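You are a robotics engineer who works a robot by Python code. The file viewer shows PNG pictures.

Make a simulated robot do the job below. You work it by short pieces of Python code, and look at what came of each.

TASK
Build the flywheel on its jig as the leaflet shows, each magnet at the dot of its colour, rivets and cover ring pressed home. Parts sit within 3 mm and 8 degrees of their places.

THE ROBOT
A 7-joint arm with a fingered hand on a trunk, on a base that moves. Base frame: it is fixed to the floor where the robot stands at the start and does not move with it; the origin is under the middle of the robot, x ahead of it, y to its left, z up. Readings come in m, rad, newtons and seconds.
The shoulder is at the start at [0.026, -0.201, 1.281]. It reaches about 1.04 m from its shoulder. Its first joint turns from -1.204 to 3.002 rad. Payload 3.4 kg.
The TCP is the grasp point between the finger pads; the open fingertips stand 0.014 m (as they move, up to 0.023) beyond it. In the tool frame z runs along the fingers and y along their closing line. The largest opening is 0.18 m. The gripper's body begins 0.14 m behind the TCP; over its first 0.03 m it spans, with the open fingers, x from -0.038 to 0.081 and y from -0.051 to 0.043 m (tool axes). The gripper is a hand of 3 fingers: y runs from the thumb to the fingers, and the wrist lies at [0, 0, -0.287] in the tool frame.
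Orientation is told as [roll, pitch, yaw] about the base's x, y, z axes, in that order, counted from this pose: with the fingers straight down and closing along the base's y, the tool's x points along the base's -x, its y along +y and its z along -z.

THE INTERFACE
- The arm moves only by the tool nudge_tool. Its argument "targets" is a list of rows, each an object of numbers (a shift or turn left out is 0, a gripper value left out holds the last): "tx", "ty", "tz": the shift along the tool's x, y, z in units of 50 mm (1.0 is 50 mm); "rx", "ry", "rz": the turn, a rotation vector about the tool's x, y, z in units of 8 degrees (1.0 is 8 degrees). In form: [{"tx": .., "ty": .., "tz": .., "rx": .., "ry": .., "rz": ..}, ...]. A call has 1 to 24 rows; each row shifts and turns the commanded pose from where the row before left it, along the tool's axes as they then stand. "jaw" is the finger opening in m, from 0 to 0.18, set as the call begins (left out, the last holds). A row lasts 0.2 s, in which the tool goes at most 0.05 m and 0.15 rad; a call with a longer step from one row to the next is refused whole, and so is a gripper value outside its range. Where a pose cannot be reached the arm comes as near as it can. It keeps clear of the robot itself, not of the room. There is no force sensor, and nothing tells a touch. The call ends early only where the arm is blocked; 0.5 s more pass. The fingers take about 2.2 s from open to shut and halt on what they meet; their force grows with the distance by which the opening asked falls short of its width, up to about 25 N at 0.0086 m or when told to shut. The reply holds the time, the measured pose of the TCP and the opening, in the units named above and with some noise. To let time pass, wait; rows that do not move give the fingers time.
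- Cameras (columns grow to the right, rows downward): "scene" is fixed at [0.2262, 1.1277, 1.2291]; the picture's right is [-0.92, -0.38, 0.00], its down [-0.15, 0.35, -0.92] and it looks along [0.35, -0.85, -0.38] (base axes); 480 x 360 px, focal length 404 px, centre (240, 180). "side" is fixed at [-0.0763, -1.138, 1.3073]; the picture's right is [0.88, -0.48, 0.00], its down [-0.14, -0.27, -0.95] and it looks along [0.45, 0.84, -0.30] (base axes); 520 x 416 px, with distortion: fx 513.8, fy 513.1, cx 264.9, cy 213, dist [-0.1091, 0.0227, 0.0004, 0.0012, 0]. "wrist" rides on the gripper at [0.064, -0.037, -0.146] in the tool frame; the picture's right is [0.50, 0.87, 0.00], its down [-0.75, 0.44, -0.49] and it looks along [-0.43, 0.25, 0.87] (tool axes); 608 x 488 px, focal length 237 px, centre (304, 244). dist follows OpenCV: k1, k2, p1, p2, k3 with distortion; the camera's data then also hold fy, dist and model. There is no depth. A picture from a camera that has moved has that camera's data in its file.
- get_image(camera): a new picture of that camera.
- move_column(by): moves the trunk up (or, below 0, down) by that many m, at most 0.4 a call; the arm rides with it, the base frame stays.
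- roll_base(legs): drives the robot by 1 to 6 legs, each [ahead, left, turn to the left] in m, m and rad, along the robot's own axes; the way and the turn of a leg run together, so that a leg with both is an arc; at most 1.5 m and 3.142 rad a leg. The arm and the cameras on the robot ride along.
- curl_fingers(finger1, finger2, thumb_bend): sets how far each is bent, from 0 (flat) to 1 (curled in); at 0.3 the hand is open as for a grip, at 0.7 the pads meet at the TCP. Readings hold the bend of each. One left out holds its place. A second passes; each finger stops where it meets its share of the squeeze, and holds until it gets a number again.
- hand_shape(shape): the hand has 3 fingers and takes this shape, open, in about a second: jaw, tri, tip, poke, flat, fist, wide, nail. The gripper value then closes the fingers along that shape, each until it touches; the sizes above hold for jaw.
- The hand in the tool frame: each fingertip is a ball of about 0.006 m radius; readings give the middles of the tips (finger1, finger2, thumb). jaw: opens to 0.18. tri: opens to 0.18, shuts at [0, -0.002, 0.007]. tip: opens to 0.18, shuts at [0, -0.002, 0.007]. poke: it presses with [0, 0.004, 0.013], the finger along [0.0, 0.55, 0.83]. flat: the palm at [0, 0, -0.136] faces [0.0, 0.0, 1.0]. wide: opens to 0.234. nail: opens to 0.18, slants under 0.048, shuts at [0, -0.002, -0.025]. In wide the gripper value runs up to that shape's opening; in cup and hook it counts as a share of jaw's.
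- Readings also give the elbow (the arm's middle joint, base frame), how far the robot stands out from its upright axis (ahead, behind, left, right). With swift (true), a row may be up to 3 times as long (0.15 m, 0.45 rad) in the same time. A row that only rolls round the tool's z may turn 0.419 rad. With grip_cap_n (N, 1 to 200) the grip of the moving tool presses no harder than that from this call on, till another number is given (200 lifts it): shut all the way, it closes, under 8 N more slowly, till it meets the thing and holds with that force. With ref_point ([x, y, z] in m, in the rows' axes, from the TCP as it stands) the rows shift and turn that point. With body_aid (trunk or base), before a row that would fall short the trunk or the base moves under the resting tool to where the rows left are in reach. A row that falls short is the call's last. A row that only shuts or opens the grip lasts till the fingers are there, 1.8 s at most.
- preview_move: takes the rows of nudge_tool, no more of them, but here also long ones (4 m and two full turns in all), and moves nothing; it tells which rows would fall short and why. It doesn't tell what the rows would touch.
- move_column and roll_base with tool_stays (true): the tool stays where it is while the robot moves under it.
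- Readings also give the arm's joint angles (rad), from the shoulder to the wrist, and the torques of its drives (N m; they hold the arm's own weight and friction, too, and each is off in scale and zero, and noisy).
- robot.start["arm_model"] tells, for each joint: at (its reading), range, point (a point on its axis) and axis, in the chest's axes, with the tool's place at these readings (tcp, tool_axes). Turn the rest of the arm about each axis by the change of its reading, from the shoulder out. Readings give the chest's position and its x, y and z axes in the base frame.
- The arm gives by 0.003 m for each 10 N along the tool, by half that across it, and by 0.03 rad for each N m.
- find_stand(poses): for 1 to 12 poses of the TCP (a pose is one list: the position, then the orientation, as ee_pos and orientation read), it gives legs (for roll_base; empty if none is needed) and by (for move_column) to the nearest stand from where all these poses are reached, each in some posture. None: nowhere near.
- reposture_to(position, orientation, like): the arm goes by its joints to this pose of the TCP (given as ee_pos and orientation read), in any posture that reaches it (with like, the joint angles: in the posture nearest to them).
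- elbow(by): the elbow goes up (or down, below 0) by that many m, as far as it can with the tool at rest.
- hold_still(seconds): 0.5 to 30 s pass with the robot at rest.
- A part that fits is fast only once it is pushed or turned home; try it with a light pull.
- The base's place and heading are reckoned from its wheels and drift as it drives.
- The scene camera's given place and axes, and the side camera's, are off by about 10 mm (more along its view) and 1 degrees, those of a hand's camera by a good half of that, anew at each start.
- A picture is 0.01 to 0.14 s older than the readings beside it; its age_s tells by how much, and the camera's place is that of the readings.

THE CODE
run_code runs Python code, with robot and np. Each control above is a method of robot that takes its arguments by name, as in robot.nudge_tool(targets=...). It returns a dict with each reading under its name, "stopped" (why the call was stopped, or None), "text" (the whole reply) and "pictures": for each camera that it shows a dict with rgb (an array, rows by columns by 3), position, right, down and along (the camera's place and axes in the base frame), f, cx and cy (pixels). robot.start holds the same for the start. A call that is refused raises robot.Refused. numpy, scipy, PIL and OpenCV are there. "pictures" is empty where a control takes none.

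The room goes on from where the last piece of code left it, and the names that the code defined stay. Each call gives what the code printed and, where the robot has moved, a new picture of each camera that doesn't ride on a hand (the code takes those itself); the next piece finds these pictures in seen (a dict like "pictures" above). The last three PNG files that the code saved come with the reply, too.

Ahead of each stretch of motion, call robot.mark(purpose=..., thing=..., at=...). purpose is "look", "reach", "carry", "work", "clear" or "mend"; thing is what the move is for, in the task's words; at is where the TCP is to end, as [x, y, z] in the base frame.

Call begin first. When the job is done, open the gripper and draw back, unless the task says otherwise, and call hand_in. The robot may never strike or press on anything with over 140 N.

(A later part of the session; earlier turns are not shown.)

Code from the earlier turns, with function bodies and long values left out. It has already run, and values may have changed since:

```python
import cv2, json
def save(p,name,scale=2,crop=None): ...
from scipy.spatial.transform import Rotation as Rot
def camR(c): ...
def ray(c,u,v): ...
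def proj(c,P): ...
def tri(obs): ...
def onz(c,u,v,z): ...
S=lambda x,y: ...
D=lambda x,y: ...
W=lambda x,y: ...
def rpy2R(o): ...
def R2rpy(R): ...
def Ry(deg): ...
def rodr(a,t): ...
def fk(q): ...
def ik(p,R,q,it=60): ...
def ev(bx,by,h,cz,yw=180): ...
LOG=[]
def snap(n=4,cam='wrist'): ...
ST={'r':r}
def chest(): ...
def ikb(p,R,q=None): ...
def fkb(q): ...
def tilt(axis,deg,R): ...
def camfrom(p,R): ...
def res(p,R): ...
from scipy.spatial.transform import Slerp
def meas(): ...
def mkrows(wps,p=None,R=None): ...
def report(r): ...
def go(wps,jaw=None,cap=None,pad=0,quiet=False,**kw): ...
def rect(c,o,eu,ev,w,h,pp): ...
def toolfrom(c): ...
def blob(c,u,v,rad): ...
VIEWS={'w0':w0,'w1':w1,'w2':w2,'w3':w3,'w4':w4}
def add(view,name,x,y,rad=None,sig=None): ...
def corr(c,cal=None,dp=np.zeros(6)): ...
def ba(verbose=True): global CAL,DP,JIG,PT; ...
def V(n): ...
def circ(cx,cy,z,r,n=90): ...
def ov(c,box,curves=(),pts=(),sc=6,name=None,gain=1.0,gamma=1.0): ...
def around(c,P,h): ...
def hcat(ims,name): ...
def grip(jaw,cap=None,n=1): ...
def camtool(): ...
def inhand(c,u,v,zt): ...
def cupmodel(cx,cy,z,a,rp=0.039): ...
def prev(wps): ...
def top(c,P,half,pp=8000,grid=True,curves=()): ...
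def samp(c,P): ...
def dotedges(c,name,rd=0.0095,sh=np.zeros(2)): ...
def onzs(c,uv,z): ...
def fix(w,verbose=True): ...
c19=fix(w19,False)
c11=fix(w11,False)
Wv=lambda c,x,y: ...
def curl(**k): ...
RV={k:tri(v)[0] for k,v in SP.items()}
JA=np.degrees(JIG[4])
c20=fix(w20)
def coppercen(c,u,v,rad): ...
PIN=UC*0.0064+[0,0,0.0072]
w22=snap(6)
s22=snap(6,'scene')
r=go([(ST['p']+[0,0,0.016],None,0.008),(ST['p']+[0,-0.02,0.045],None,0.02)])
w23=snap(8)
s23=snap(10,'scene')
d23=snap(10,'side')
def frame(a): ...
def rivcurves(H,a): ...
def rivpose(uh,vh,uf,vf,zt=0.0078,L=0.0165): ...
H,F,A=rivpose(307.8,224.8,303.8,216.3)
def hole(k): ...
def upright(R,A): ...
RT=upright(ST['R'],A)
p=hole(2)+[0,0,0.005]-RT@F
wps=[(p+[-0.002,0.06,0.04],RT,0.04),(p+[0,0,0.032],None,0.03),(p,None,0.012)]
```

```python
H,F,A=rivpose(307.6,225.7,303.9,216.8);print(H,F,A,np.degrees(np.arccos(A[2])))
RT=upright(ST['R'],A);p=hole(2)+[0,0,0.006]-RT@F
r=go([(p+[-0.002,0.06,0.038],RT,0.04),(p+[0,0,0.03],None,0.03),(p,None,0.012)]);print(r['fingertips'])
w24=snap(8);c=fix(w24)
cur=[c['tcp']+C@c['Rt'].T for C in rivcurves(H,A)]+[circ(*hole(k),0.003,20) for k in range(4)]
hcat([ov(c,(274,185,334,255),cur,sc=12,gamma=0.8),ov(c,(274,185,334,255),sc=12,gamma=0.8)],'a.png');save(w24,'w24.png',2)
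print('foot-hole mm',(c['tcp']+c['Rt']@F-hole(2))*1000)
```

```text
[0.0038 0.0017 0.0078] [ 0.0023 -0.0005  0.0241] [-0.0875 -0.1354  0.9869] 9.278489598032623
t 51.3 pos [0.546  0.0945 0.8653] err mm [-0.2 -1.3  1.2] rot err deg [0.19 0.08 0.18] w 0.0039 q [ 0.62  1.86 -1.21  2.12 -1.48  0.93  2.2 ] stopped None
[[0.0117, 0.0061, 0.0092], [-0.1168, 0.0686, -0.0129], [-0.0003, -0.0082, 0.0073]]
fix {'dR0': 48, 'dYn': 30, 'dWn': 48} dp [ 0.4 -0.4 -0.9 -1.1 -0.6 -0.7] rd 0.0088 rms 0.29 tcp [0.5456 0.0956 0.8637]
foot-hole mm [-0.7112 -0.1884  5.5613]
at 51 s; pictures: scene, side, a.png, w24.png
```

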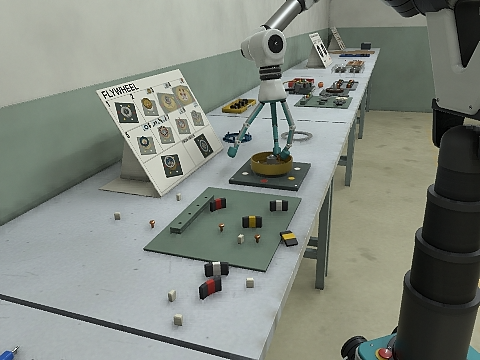

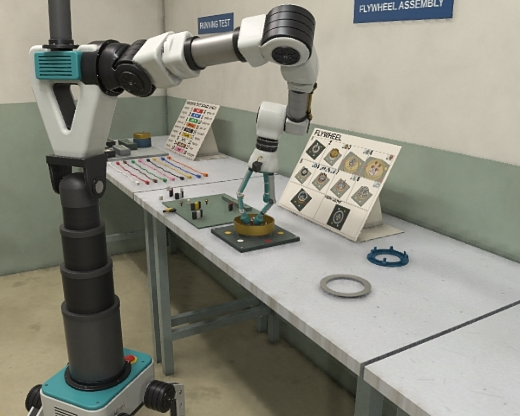

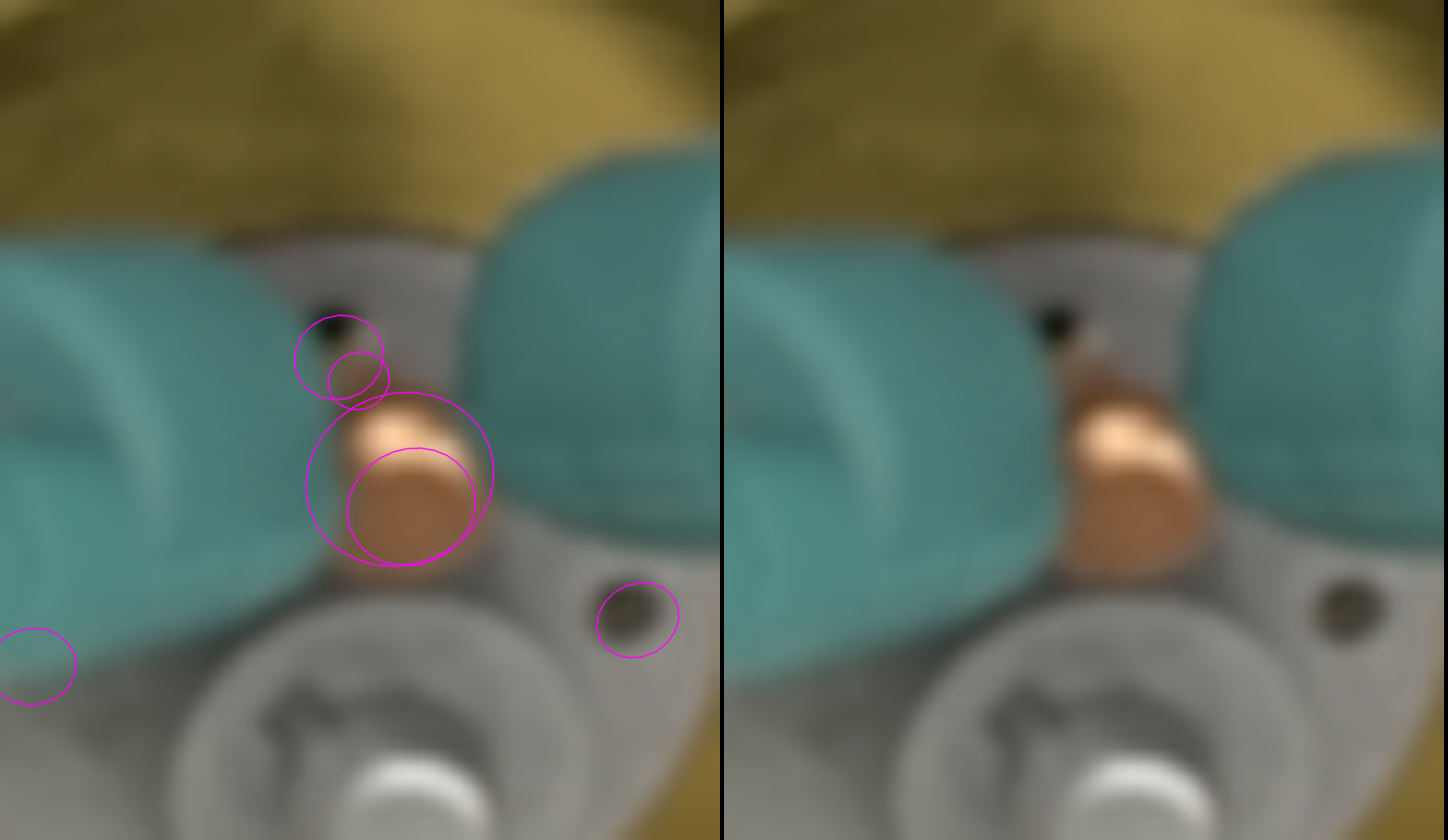

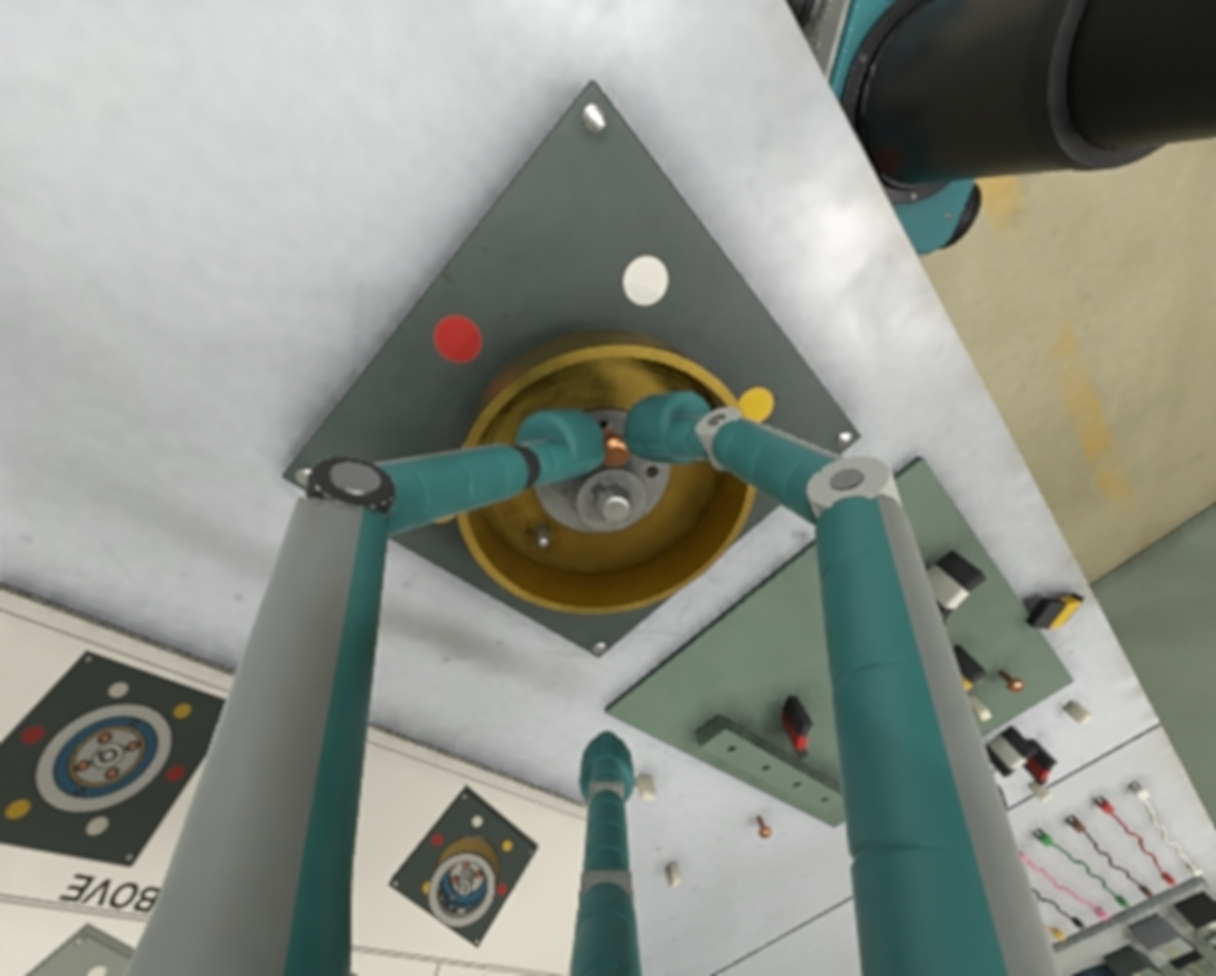

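```python
p=ST['p']+[0.0009,-0.0007,0]
r=go([(p+[0,0,-0.003],None,0.003),(p+[0,0,-0.0085],None,0.002)]);print(r['fingertips'])
w25=snap(8);c=fix(w25)
HO=np.array([0.0002,-0.0007,0])
cur=[c['tcp']+C@c['Rt'].T for C in rivcurves(H,A)]+[circ(*(hole(k)+HO),0.0028,20) for k in range(4)]
hcat([ov(c,(274,185,334,255),cur,sc=12,gamma=0.8),ov(c,(274,185,334,255),sc=12,gamma=0.8)],'a.png')
print('foot-hole mm',(c['tcp']+c['Rt']@F-hole(2)-HO)*1000)
```

```text
t 52.6 pos [0.5475 0.0951 0.8553] err mm [ 0.4 -0.  -0.3] rot err deg [0.19 0.08 0.18] w 0.0039 q [ 0.61  1.84 -1.22  2.11 -1.49  0.92  2.2 ] stopped None
[[0.0117, 0.0061, 0.0092], [-0.1168, 0.0686, -0.0129], [-0.0003, -0.0082, 0.0073]]
fix {'dR0': 48, 'dYn': 29, 'dWn': 48} dp [-0.9 -0.4  0.5 -0.   0.7 -0.2] rd 0.0088 rms 0.27 tcp [0.5474 0.0951 0.8547]
foot-hole mm [ 0.8872  0.0085 -3.3824]
at 53 s; pictures: scene, side, a.png
```

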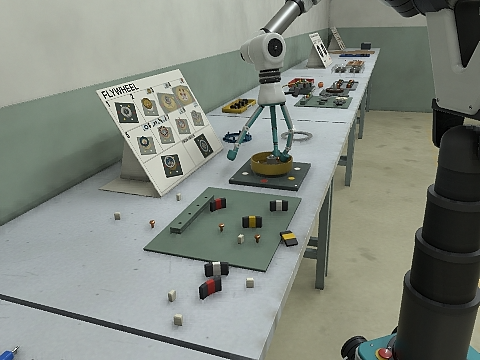

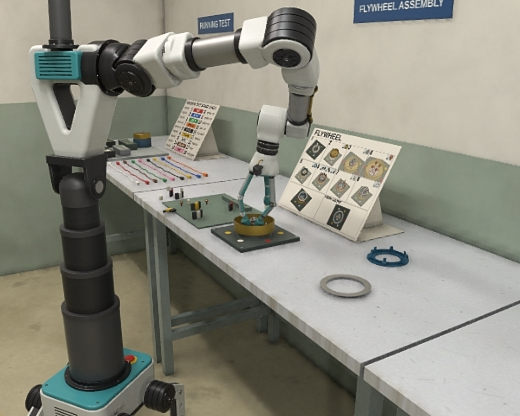

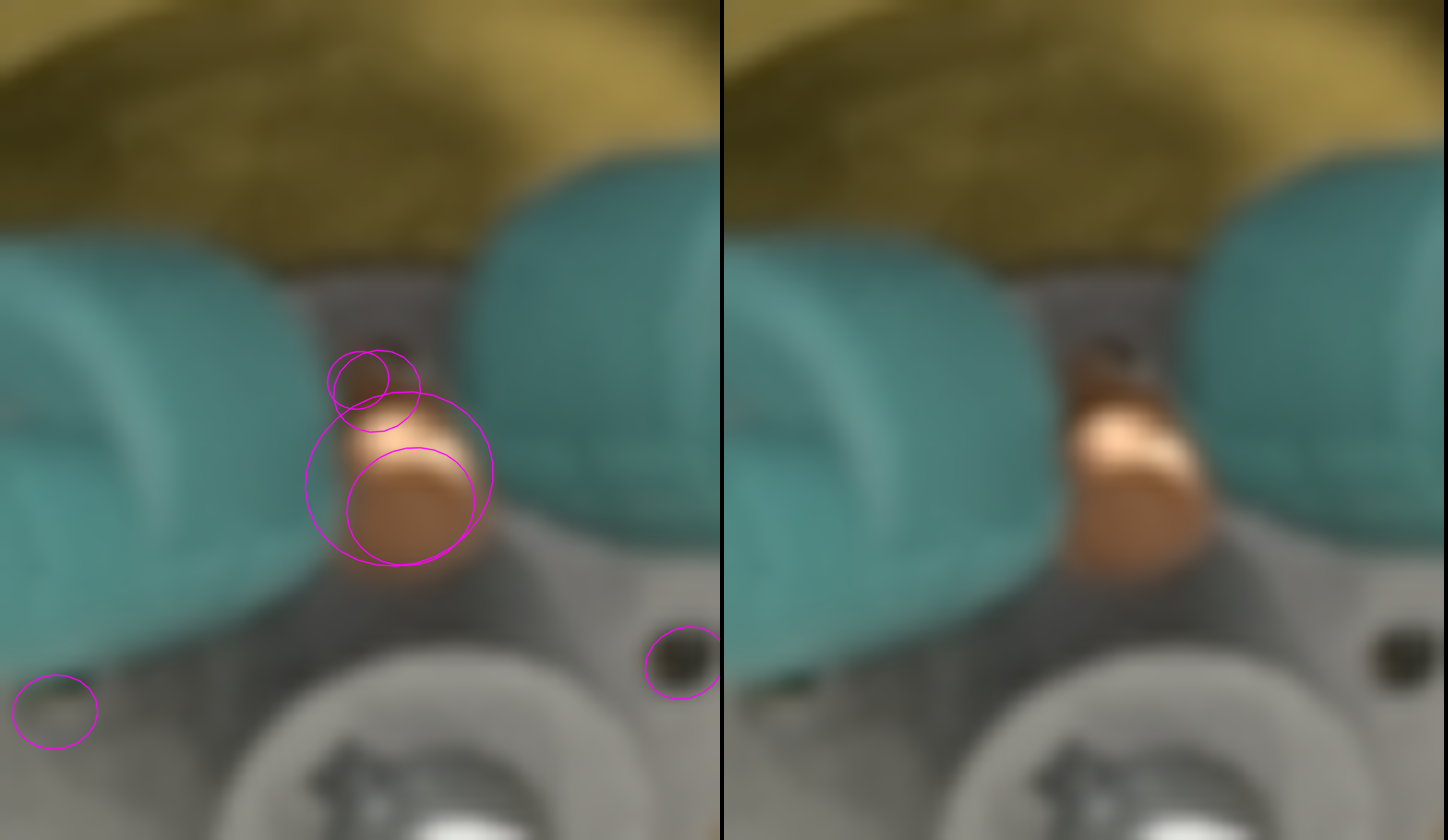

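```python
r=go([(ST['p']+[-0.0006,0.0001,-0.004],None,0.002)]);print(r['fingertips'],r['joint torques'],LOG[-2]['joint torques'])
w26=snap(8);c=fix(w26)
cur=[c['tcp']+C@c['Rt'].T for C in rivcurves(H,A)]+[circ(*(hole(k)+HO),0.0028,20) for k in range(4)]
hcat([ov(c,(274,185,334,255),cur,sc=12,gamma=0.7),ov(c,(274,185,334,255),sc=12,gamma=0.7)],'a.png')
print('foot-hole mm',(c['tcp']+c['Rt']@F-hole(2)-HO)*1000)
```

```text
t 53.4 pos [0.5471 0.0941 0.8516] err mm [ 0.6 -1.1 -0. ] rot err deg [0.19 0.08 0.18] w 0.0039 q [ 0.6   1.83 -1.22  2.11 -1.5   0.91  2.2 ] stopped None
[[0.0132, 0.0057, 0.0094], [-0.1168, 0.0686, -0.0129], [-0.0002, -0.0071, 0.0055]] [2.6, 13.98, 6.86, 2.02, 0.51, 0.1, -0.01] [3.24, 14.33, 7.28, 2.08, 0.74, -0.07, -0.03]
fix {'dR0': 48, 'dYn': 27, 'dWn': 48} dp [-0.7 -1.3  0.2 -1.   0.5 -0.1] rd 0.0088 rms 0.16 tcp [0.5466 0.0957 0.8513]
foot-hole mm [ 0.1253  0.6475 -6.8484]
at 53 s; pictures: scene, side, a.png
```

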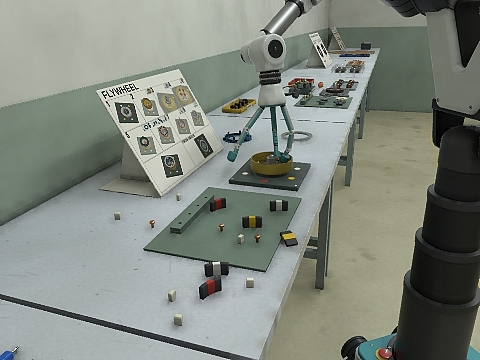

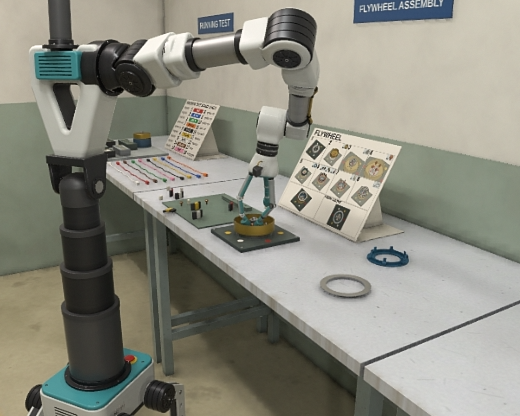

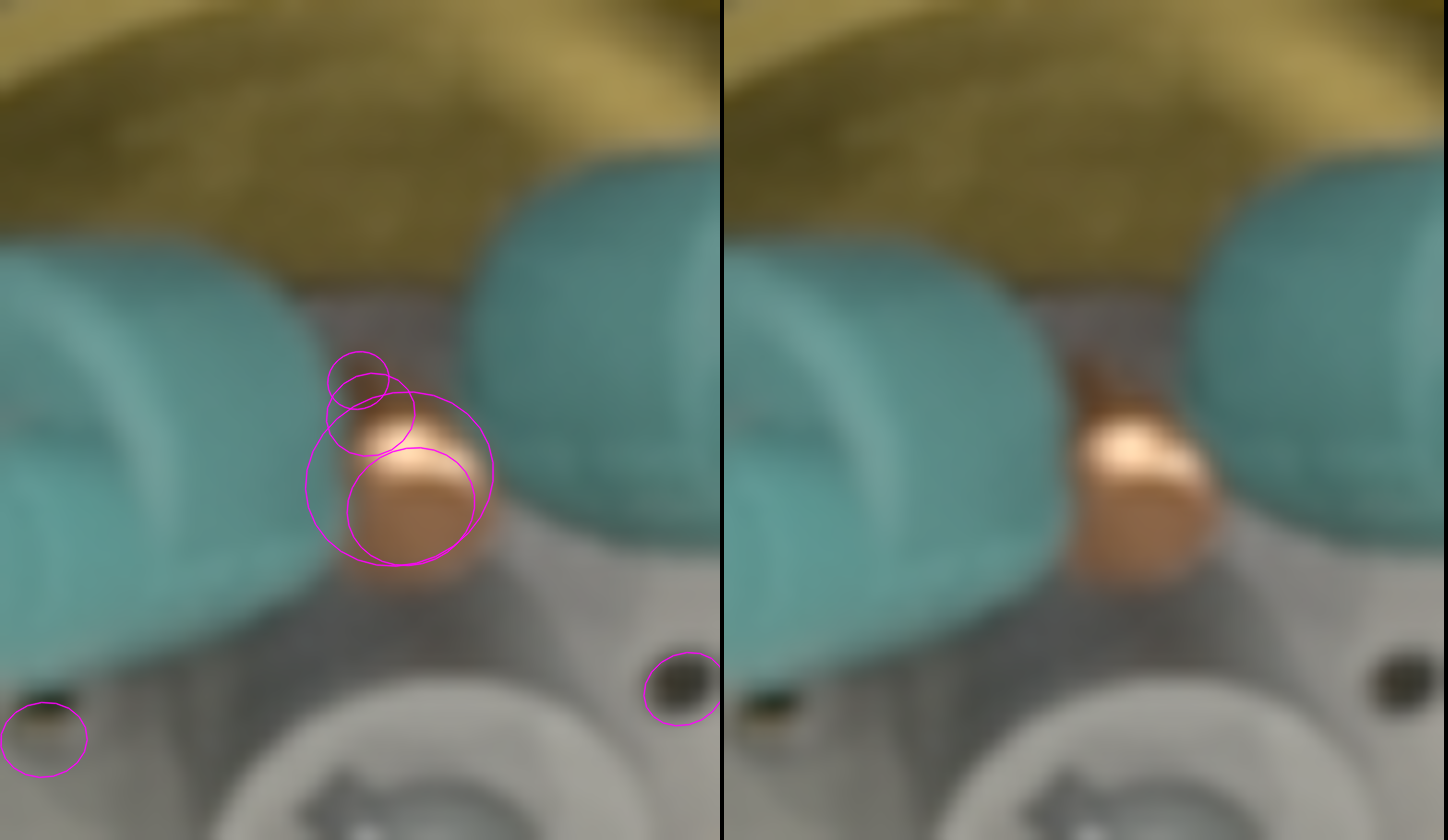

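```python
w26=snap(24)
def enh(w,box,sc=20,gain=2.0):
    im=w['rgb'].astype(np.float32);bl=cv2.GaussianBlur(im,(0,0),1.0);im=im+1.2*(im-bl)
    return ov(dict(w,rgb=im),box,sc=sc,gain=gain)
hcat([enh(w,(294,205,318,238)) for w in(w24,w25,w26)],'a.png')
ims=[]
for cc,P in[(V('w8'),[0.5531,0.4645,0.8216]),(c20,[0.5531,0.4645,0.8216]),(c11,[0.5534,0.3269,0.8215]),(c19,[0.5534,0.3269,0.8215]),(fix(w24,False),[0.7053,0.4908,0.8146])]:
    P=np.array(P);ims.append(ov(cc,around(cc,P-[0,0,0.005],13),pts=[P,P-[0,0,0.01],P-[0,0,0.015]],sc=12))
hcat(ims,'b.png')
```

```text
at 53 s; pictures: a.png, b.png
```

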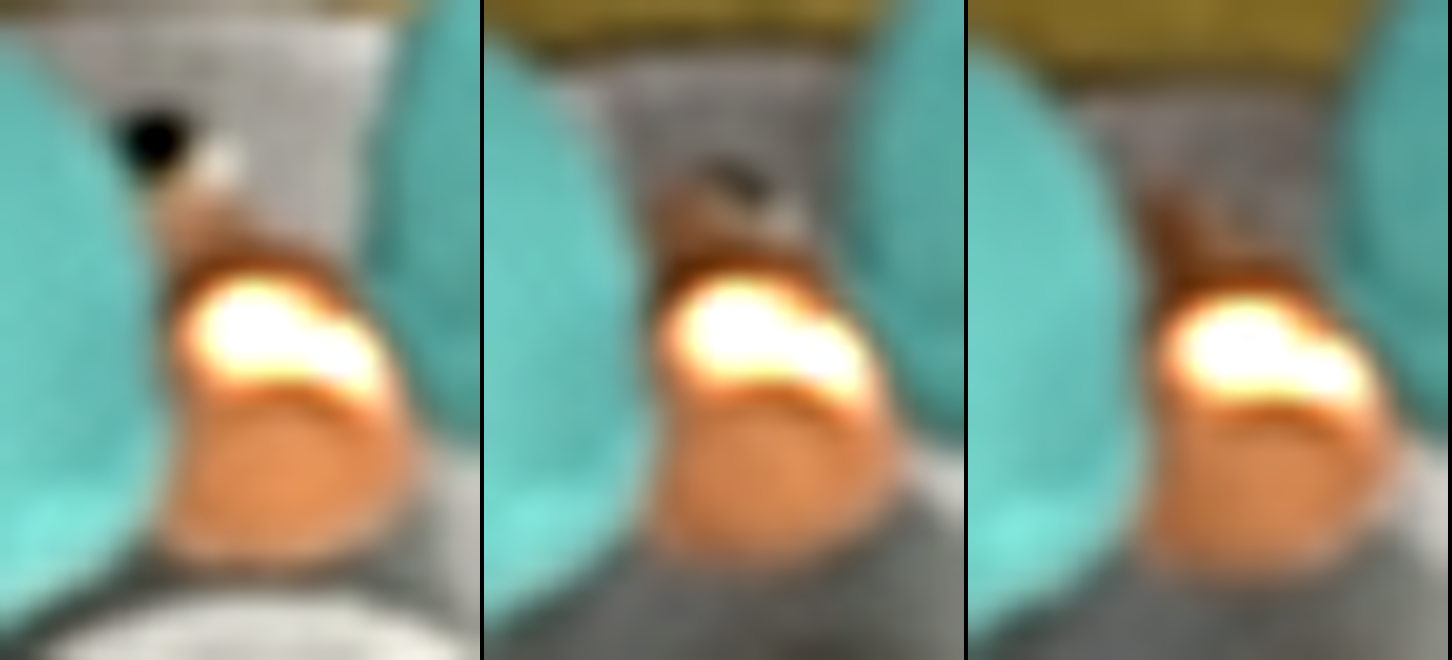

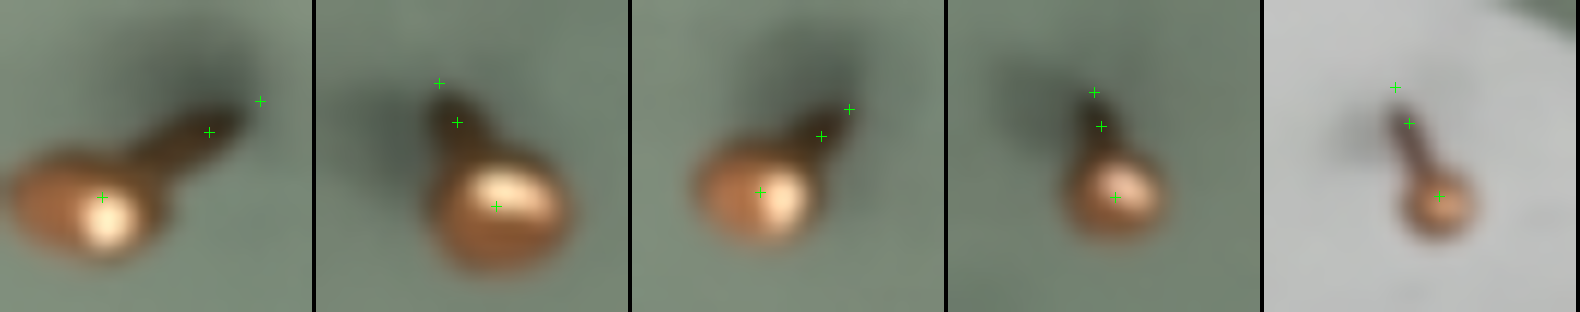

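```python
robot.mark(purpose='mend',thing='rivet',at=(ST['p']+[0,0,0.004]).tolist())
r=go([(ST['p']+[0,0,0.005],None,0.003)]);print(r['fingertips'])
w27=snap(16);c27=fix(w27)
hcat([enh(w,(294,205,318,238)) for w in(w25,w26,w27)],'a.png')
for zt in(0.006,0.0078):
    H,F,A=rivpose(307.6,225.7,304.2,216.5,zt,0.013);print(H,F,A,'axis world',c27['Rt']@A,'foot-hole',(c27['tcp']+c27['Rt']@F-hole(2)-HO)*1000)
```

```text
t 54.2 pos [0.547  0.0948 0.8557] err mm [ 0.5 -0.4 -0.9] rot err deg [0.08 0.05 0.19] w 0.0039 q [ 0.6   1.84 -1.22  2.11 -1.5   0.92  2.2 ] stopped None
[[0.0132, 0.0057, 0.0094], [-0.1168, 0.0686, -0.0129], [-0.0002, -0.0071, 0.0055]]
fix {'dR0': 48, 'dYn': 26, 'dWn': 48} dp [-1.3 -0.8  0.3 -0.6  1.  -0.3] rd 0.0088 rms 0.16 tcp [0.5462 0.0952 0.8548]
[0.0045 0.0012 0.006 ] [ 0.0047 -0.0016  0.0187] [ 0.0128 -0.2203  0.9753] axis world [-0.0715 -0.11   -0.9916] foot-hole [-1.541  -2.1553  2.0829]
[0.0038 0.0017 0.0078] [ 0.004  -0.0012  0.0205] [ 0.0177 -0.2257  0.974 ] axis world [-0.0744 -0.1167 -0.9906] foot-hole [-1.2503 -1.4063  0.3173]
at 54 s; pictures: scene, side, a.png
```

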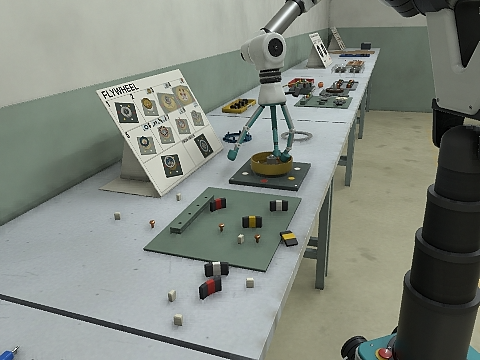

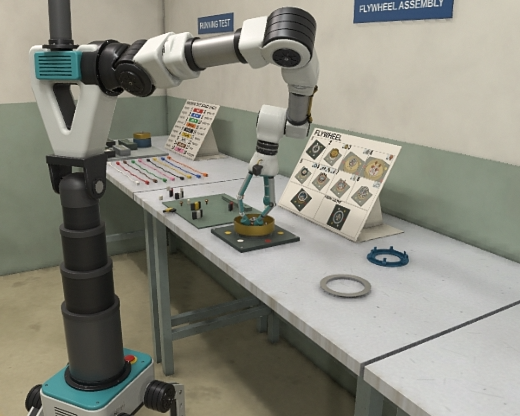

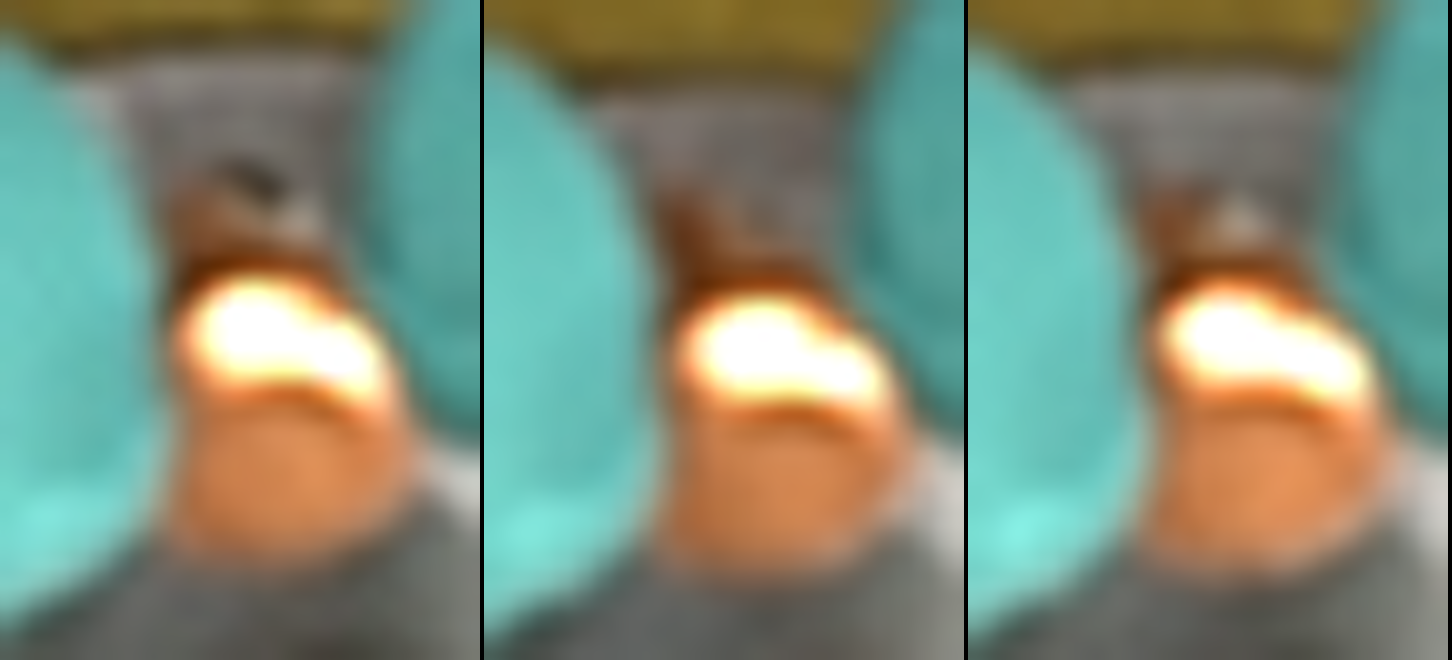

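```python
H,F,A=rivpose(307.9,225.9,304.0,216.7,0.007,0.013)
def aim(c,Ft,target,Rn=None,k=1.0):
    """commanded TCP that brings in-hand point Ft to target, from the picture's fix"""
    Rn=ST['R'] if Rn is None else Rn
    now=c['tcp']+c['Rt']@Ft;cmd=ST['p']+ST['R']@Ft;return target-(now-cmd)*k-Rn@Ft
Ru=upright(ST['R'],A);Rn=Slerp([0,1],Rot.from_matrix([ST['R'],Ru]))(0.55).as_matrix()
p=aim(c27,F,hole(2)+HO+[0,0,0.0015],Rn);print(p-ST['p'])
r=go([(p,Rn)],pad=1)
w28=snap(16);c=fix(w28);print('foot-hole',(c['tcp']+c['Rt']@F-hole(2)-HO)*1000)
cur=[c['tcp']+C@c['Rt'].T for C in rivcurves(H,A)[:2]]+[circ(*(hole(k)+HO),0.0028,20) for k in range(4)]
hcat([enh(w28,(294,205,318,238)),ov(c,(274,185,334,255),cur,pts=[c['tcp']+c['Rt']@F],sc=10,gamma=0.7)],'a.png')
```

```text
[0.0006 0.0003 0.0005]
t 54.9 pos [0.5476 0.0952 0.8561] err mm [ 0.4 -0.3 -1. ] rot err deg [-0.33  0.15  0.21] w 0.0039 q [ 0.61  1.89 -1.28  2.12 -1.45  0.79  2.11] stopped None
fix {'dR0': 48, 'dYn': 30, 'dWn': 48} dp [-0.9 -0.4  0.5 -1.   0.6 -1.2] rd 0.0088 rms 0.19 tcp [0.5473 0.0954 0.8558]
foot-hole [ 0.4769 -0.2669  1.9411]
at 55 s; pictures: scene, side, a.png
```

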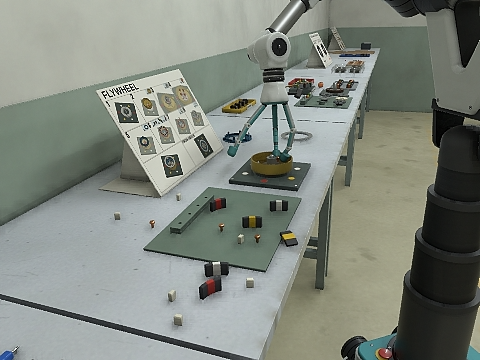

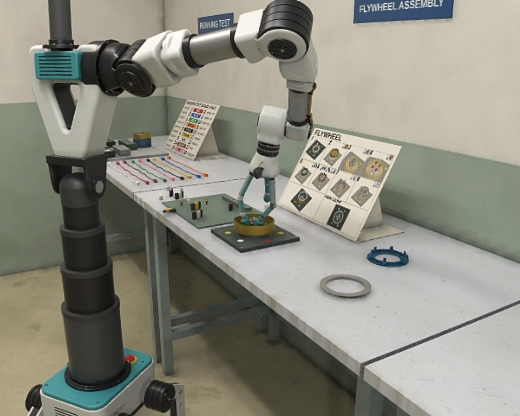

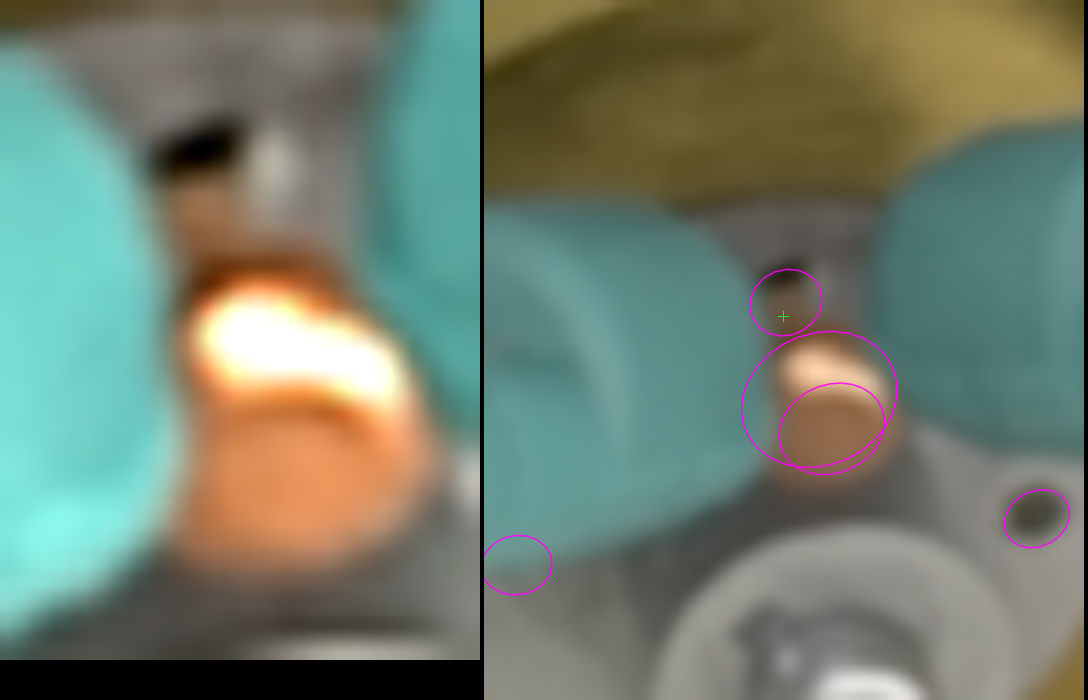

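```python
robot.mark(purpose='carry',thing='rivet',at=(ST['p']+[0,0,-0.006]).tolist())
r=go([(ST['p']+[-0.0004,0,-0.006],None,0.002)]);print(r['fingertips'])
w29=snap(16);c=fix(w29);print('foot-hole',(c['tcp']+c['Rt']@F-hole(2)-HO)*1000)
cur=[circ(*(hole(k)+HO),0.0028,20) for k in range(4)]
hcat([enh(w28,(294,205,318,238)),enh(w29,(294,205,318,238)),ov(c,(274,185,334,255),cur,pts=[c['tcp']+c['Rt']@F],sc=9,gamma=0.7)],'a.png')
```

```text
t 56.3 pos [0.5457 0.0942 0.8511] err mm [-1.1 -1.3 -0. ] rot err deg [-0.33  0.15  0.21] w 0.0039 q [ 0.6   1.88 -1.28  2.12 -1.46  0.78  2.12] stopped None
[[0.0132, 0.0057, 0.0094], [-0.1168, 0.0686, -0.0129], [-0.0002, -0.0071, 0.0055]]
fix {'dR0': 48, 'dYn': 29, 'dWn': 48} dp [-0.7 -0.3  0.9 -0.2  0.4  0. ] rd 0.0088 rms 0.16 tcp [0.5465 0.0955 0.8503]
foot-hole [-0.3632 -0.0969 -3.5528]
at 56 s; pictures: scene, side, a.png
```

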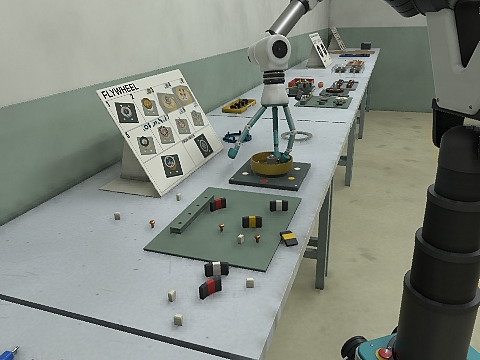

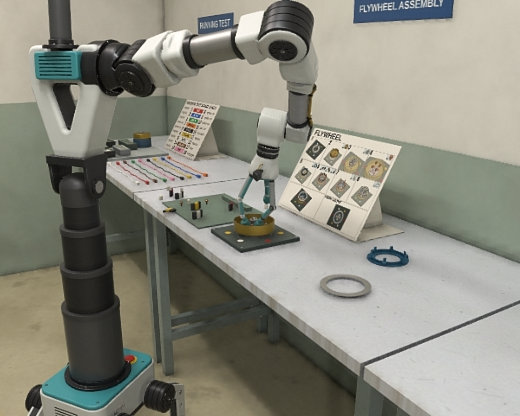

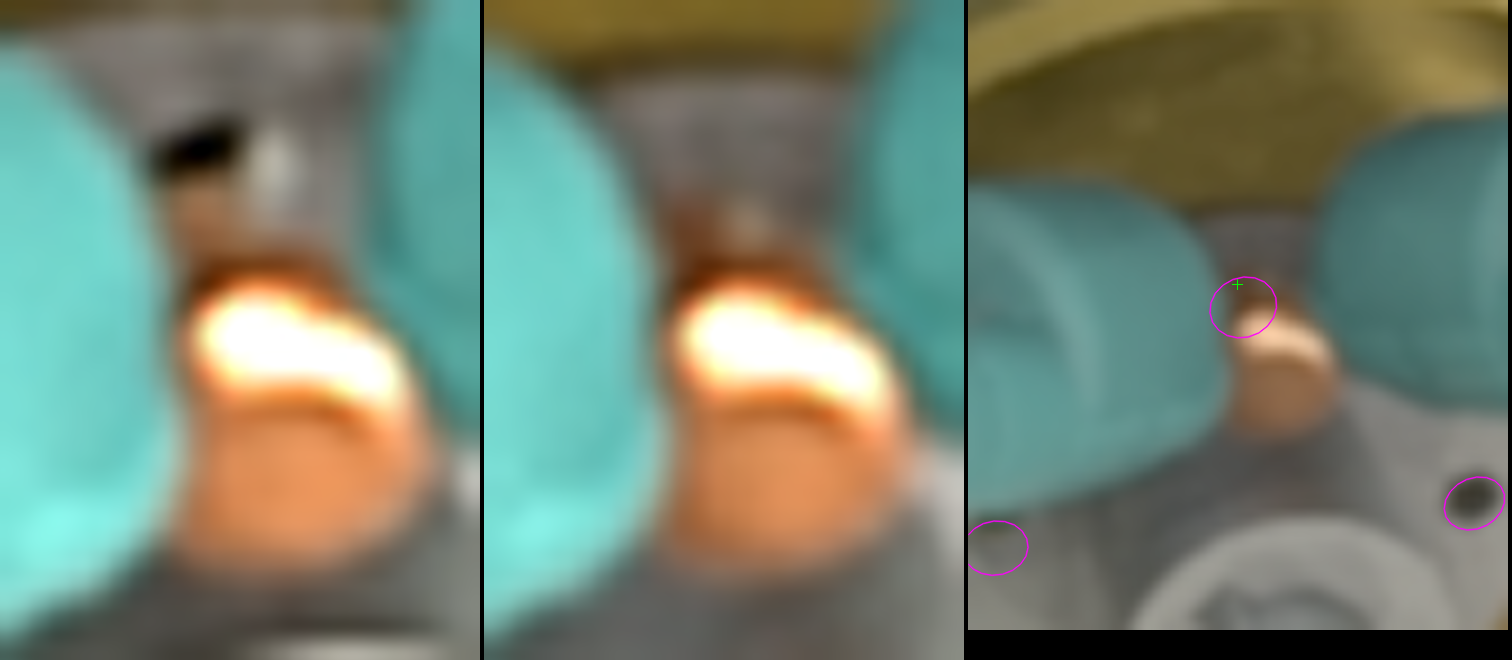

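```python
r=go([(ST['p']+[0.0002,0,-0.0035],None,0.002)]);print(r['fingertips'],r['joint torques'],LOG[-2]['joint torques'])
w30=snap(12);c=fix(w30);print('foot-hole',(c['tcp']+c['Rt']@F-hole(2)-HO)*1000)
T=np.array(r['fingertips'])@c['Rt'].T+c['tcp'];print(T)
hcat([ov(w29,(244,185,364,265),sc=6,gamma=0.7),ov(w30,(244,185,364,265),sc=6,gamma=0.7)],'a.png')
```

```text
t 57.0 pos [0.5462 0.0936 0.8483] err mm [-0.8 -1.9  0.7] rot err deg [-0.33  0.15  0.21] w 0.0039 q [ 0.6   1.88 -1.29  2.11 -1.46  0.78  2.12] stopped None
[[0.0132, 0.0057, 0.0094], [-0.1168, 0.0686, -0.0129], [-0.0002, -0.0071, 0.0055]] [2.69, 14.84, 7.16, 2.09, 0.55, -0.05, -0.02] [2.68, 14.49, 7.63, 2.19, 0.64, 0.09, 0.0]
fix {'dR0': 48, 'dYn': 28, 'dWn': 48} dp [-1.1  1.1 -0.4  0.2  0.6  0.3] rd 0.0088 rms 0.16 tcp [0.5467 0.0956 0.847 ]
foot-hole [-0.1581 -0.0131 -6.8226]
[[0.5315 0.0985 0.8395]
 [0.6388 0.1935 0.868 ]
 [0.5484 0.09   0.8402]]
at 57 s; pictures: scene, side, a.png
```

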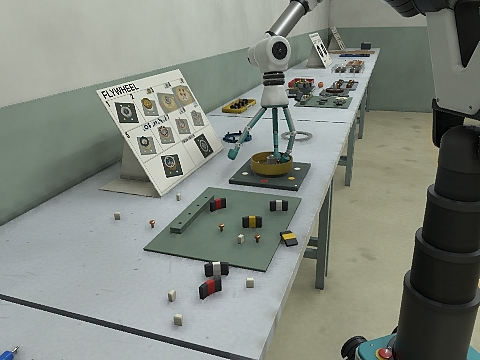

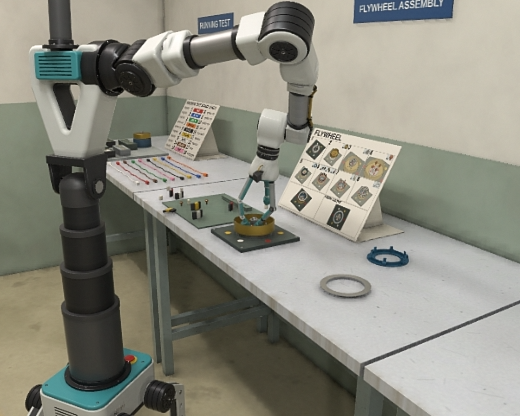

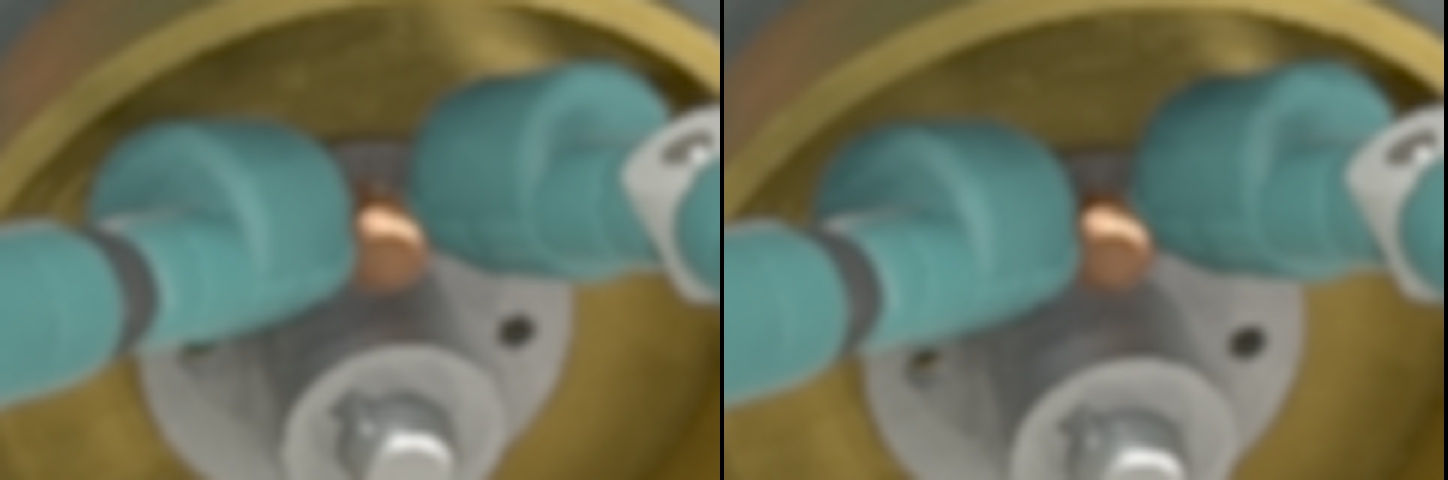

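```python
robot.mark(purpose='clear',thing='rivet',at=(ST['p']+[0,0,0.014]).tolist())
r=curl(finger1=0.645,thumb_bend=0.645)
w31=snap(12);c31=fix(w31)
P=hole(2)+HO
def hgt(c,P,uv):
    o,d=ray(c,*uv);s=((P-o)[:2]@d[:2])/(d[:2]@d[:2]);Q=o+d*s;return (Q-P)*1000
u,v,d=coppercen(w31,307,224,13);print(u,v,d,'head centre over flange mm',hgt(c31,P,(u,v)))
hcat([ov(w30,(264,185,344,265),sc=9,gamma=0.7),ov(c31,(264,185,344,265),pts=[P,P+[0,0,0.005],P+[0,0,0.01]],sc=9,gamma=0.7)],'a.png')
```

```text
t 57.9 pos [0.5462 0.0934 0.8483] err mm [-0.8 -2.1  0.7] rot err deg [-0.33  0.15  0.21] w 0.0185 q [ 0.6   1.88 -1.29  2.11 -1.46  0.78  2.12] stopped None
tips [[0.0171, 0.0103, 0.0082], [-0.1168, 0.0686, -0.0129], [0.0001, -0.019, 0.0073]] [0.64, 0.02, 0.64]
fix {'dR0': 48, 'dYf': 19, 'dYn': 24, 'dWn': 48} dp [-1.   1.  -0.4  0.4  1.1  0.3] rd 0.0088 rms 0.22 tcp [0.5467 0.0954 0.8469]
307.0566545611137 221.97487030836947 18.300379442071694 head centre over flange mm [-0.5356  0.2053  1.7822]
at 58 s; pictures: scene, side, a.png
```

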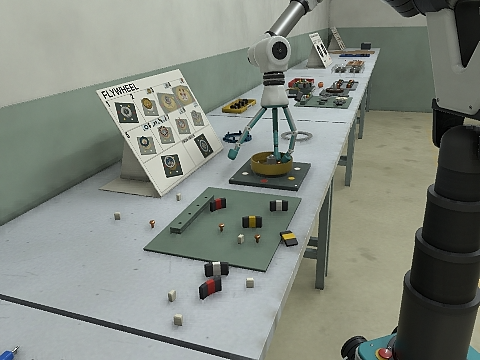

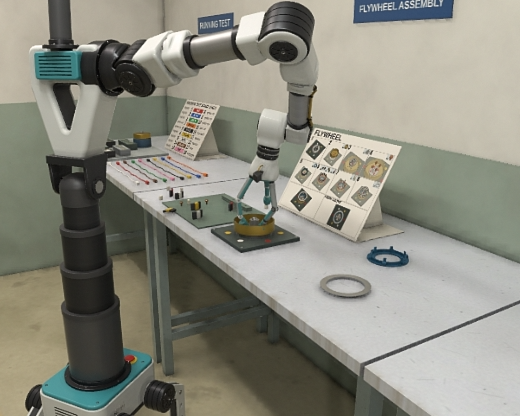

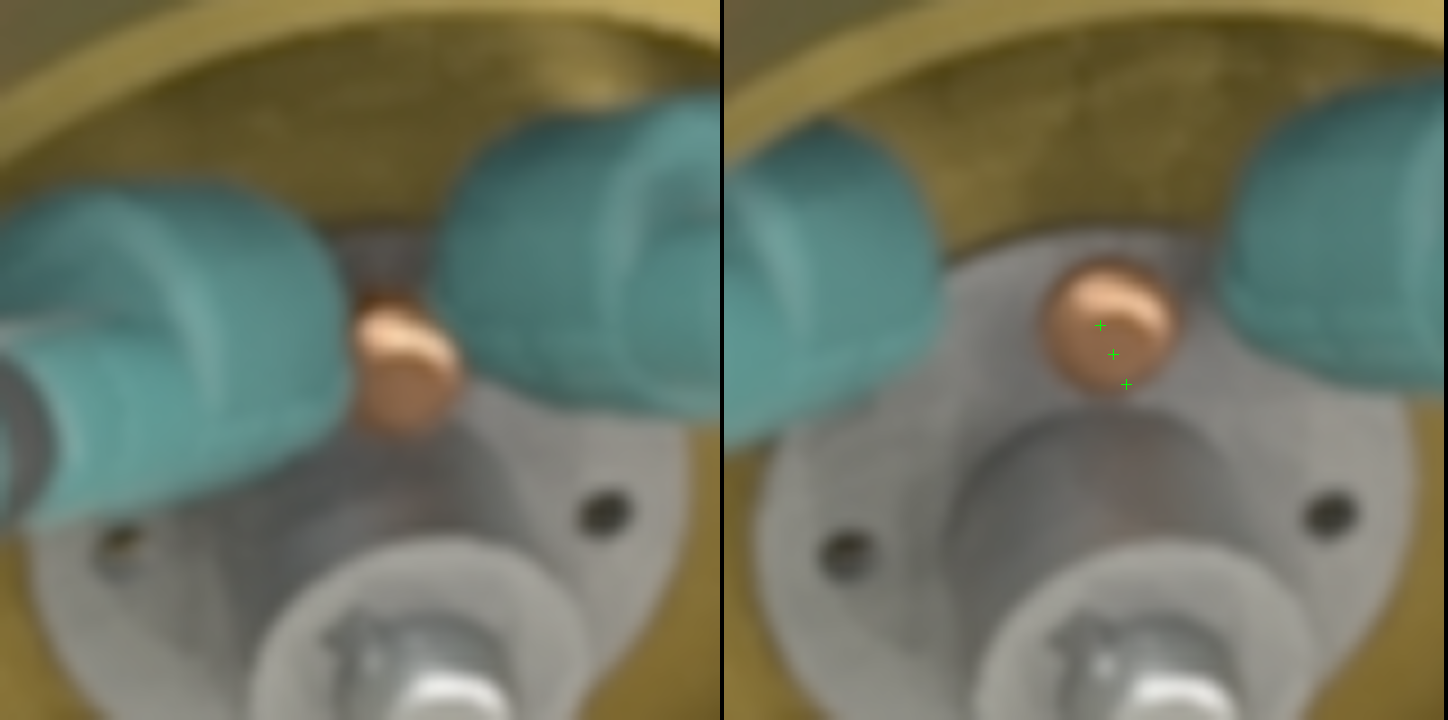

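```python
def cmdcam(w): return dict(corr(camfrom(ST['p'],ST['R'])),rgb=w['rgb'])
def findriv(w,P,z):
    c=cmdcam(w);u,v=proj(c,P)[0]
    for i in range(3):u,v,d=coppercen(w,u,v,15 if i==0 else 11.5)
    return onz(c,u,v,z),d
RV['rv2']=np.array([0.5531,0.4645,0.8215])
R=Ry(JA+315+150-360);p=RV['rv2']-R@PIN
robot.mark(purpose='reach',thing='rivet',at=p.tolist())
p0=ST['p'].copy()
r=go([(p0+[0,0,0.015],None,0.015),(p0+[0,0.005,0.05],Ry(22),0.03),(p+[0,-0.04,0.06],R,0.045),(p+[0,0,0.018],None,0.025)])
w=snap(6);P,d=findriv(w,RV['rv2'],0.8215);print(P,d);save(w,'w.png',2);w32=w;VIEWS['w32']=w
```

```text
t 62.0 pos [0.5481 0.4673 0.8436] err mm [-0.3 -1.5 -3.1] rot err deg [0.02 0.31 0.27] w 0.0193 q [ 0.98  0.67 -1.1   1.72 -2.03  1.68  1.29] stopped None
[0.5539 0.4667 0.8215] 15.874051607861823
at 62 s; pictures: scene, side, w.png
```

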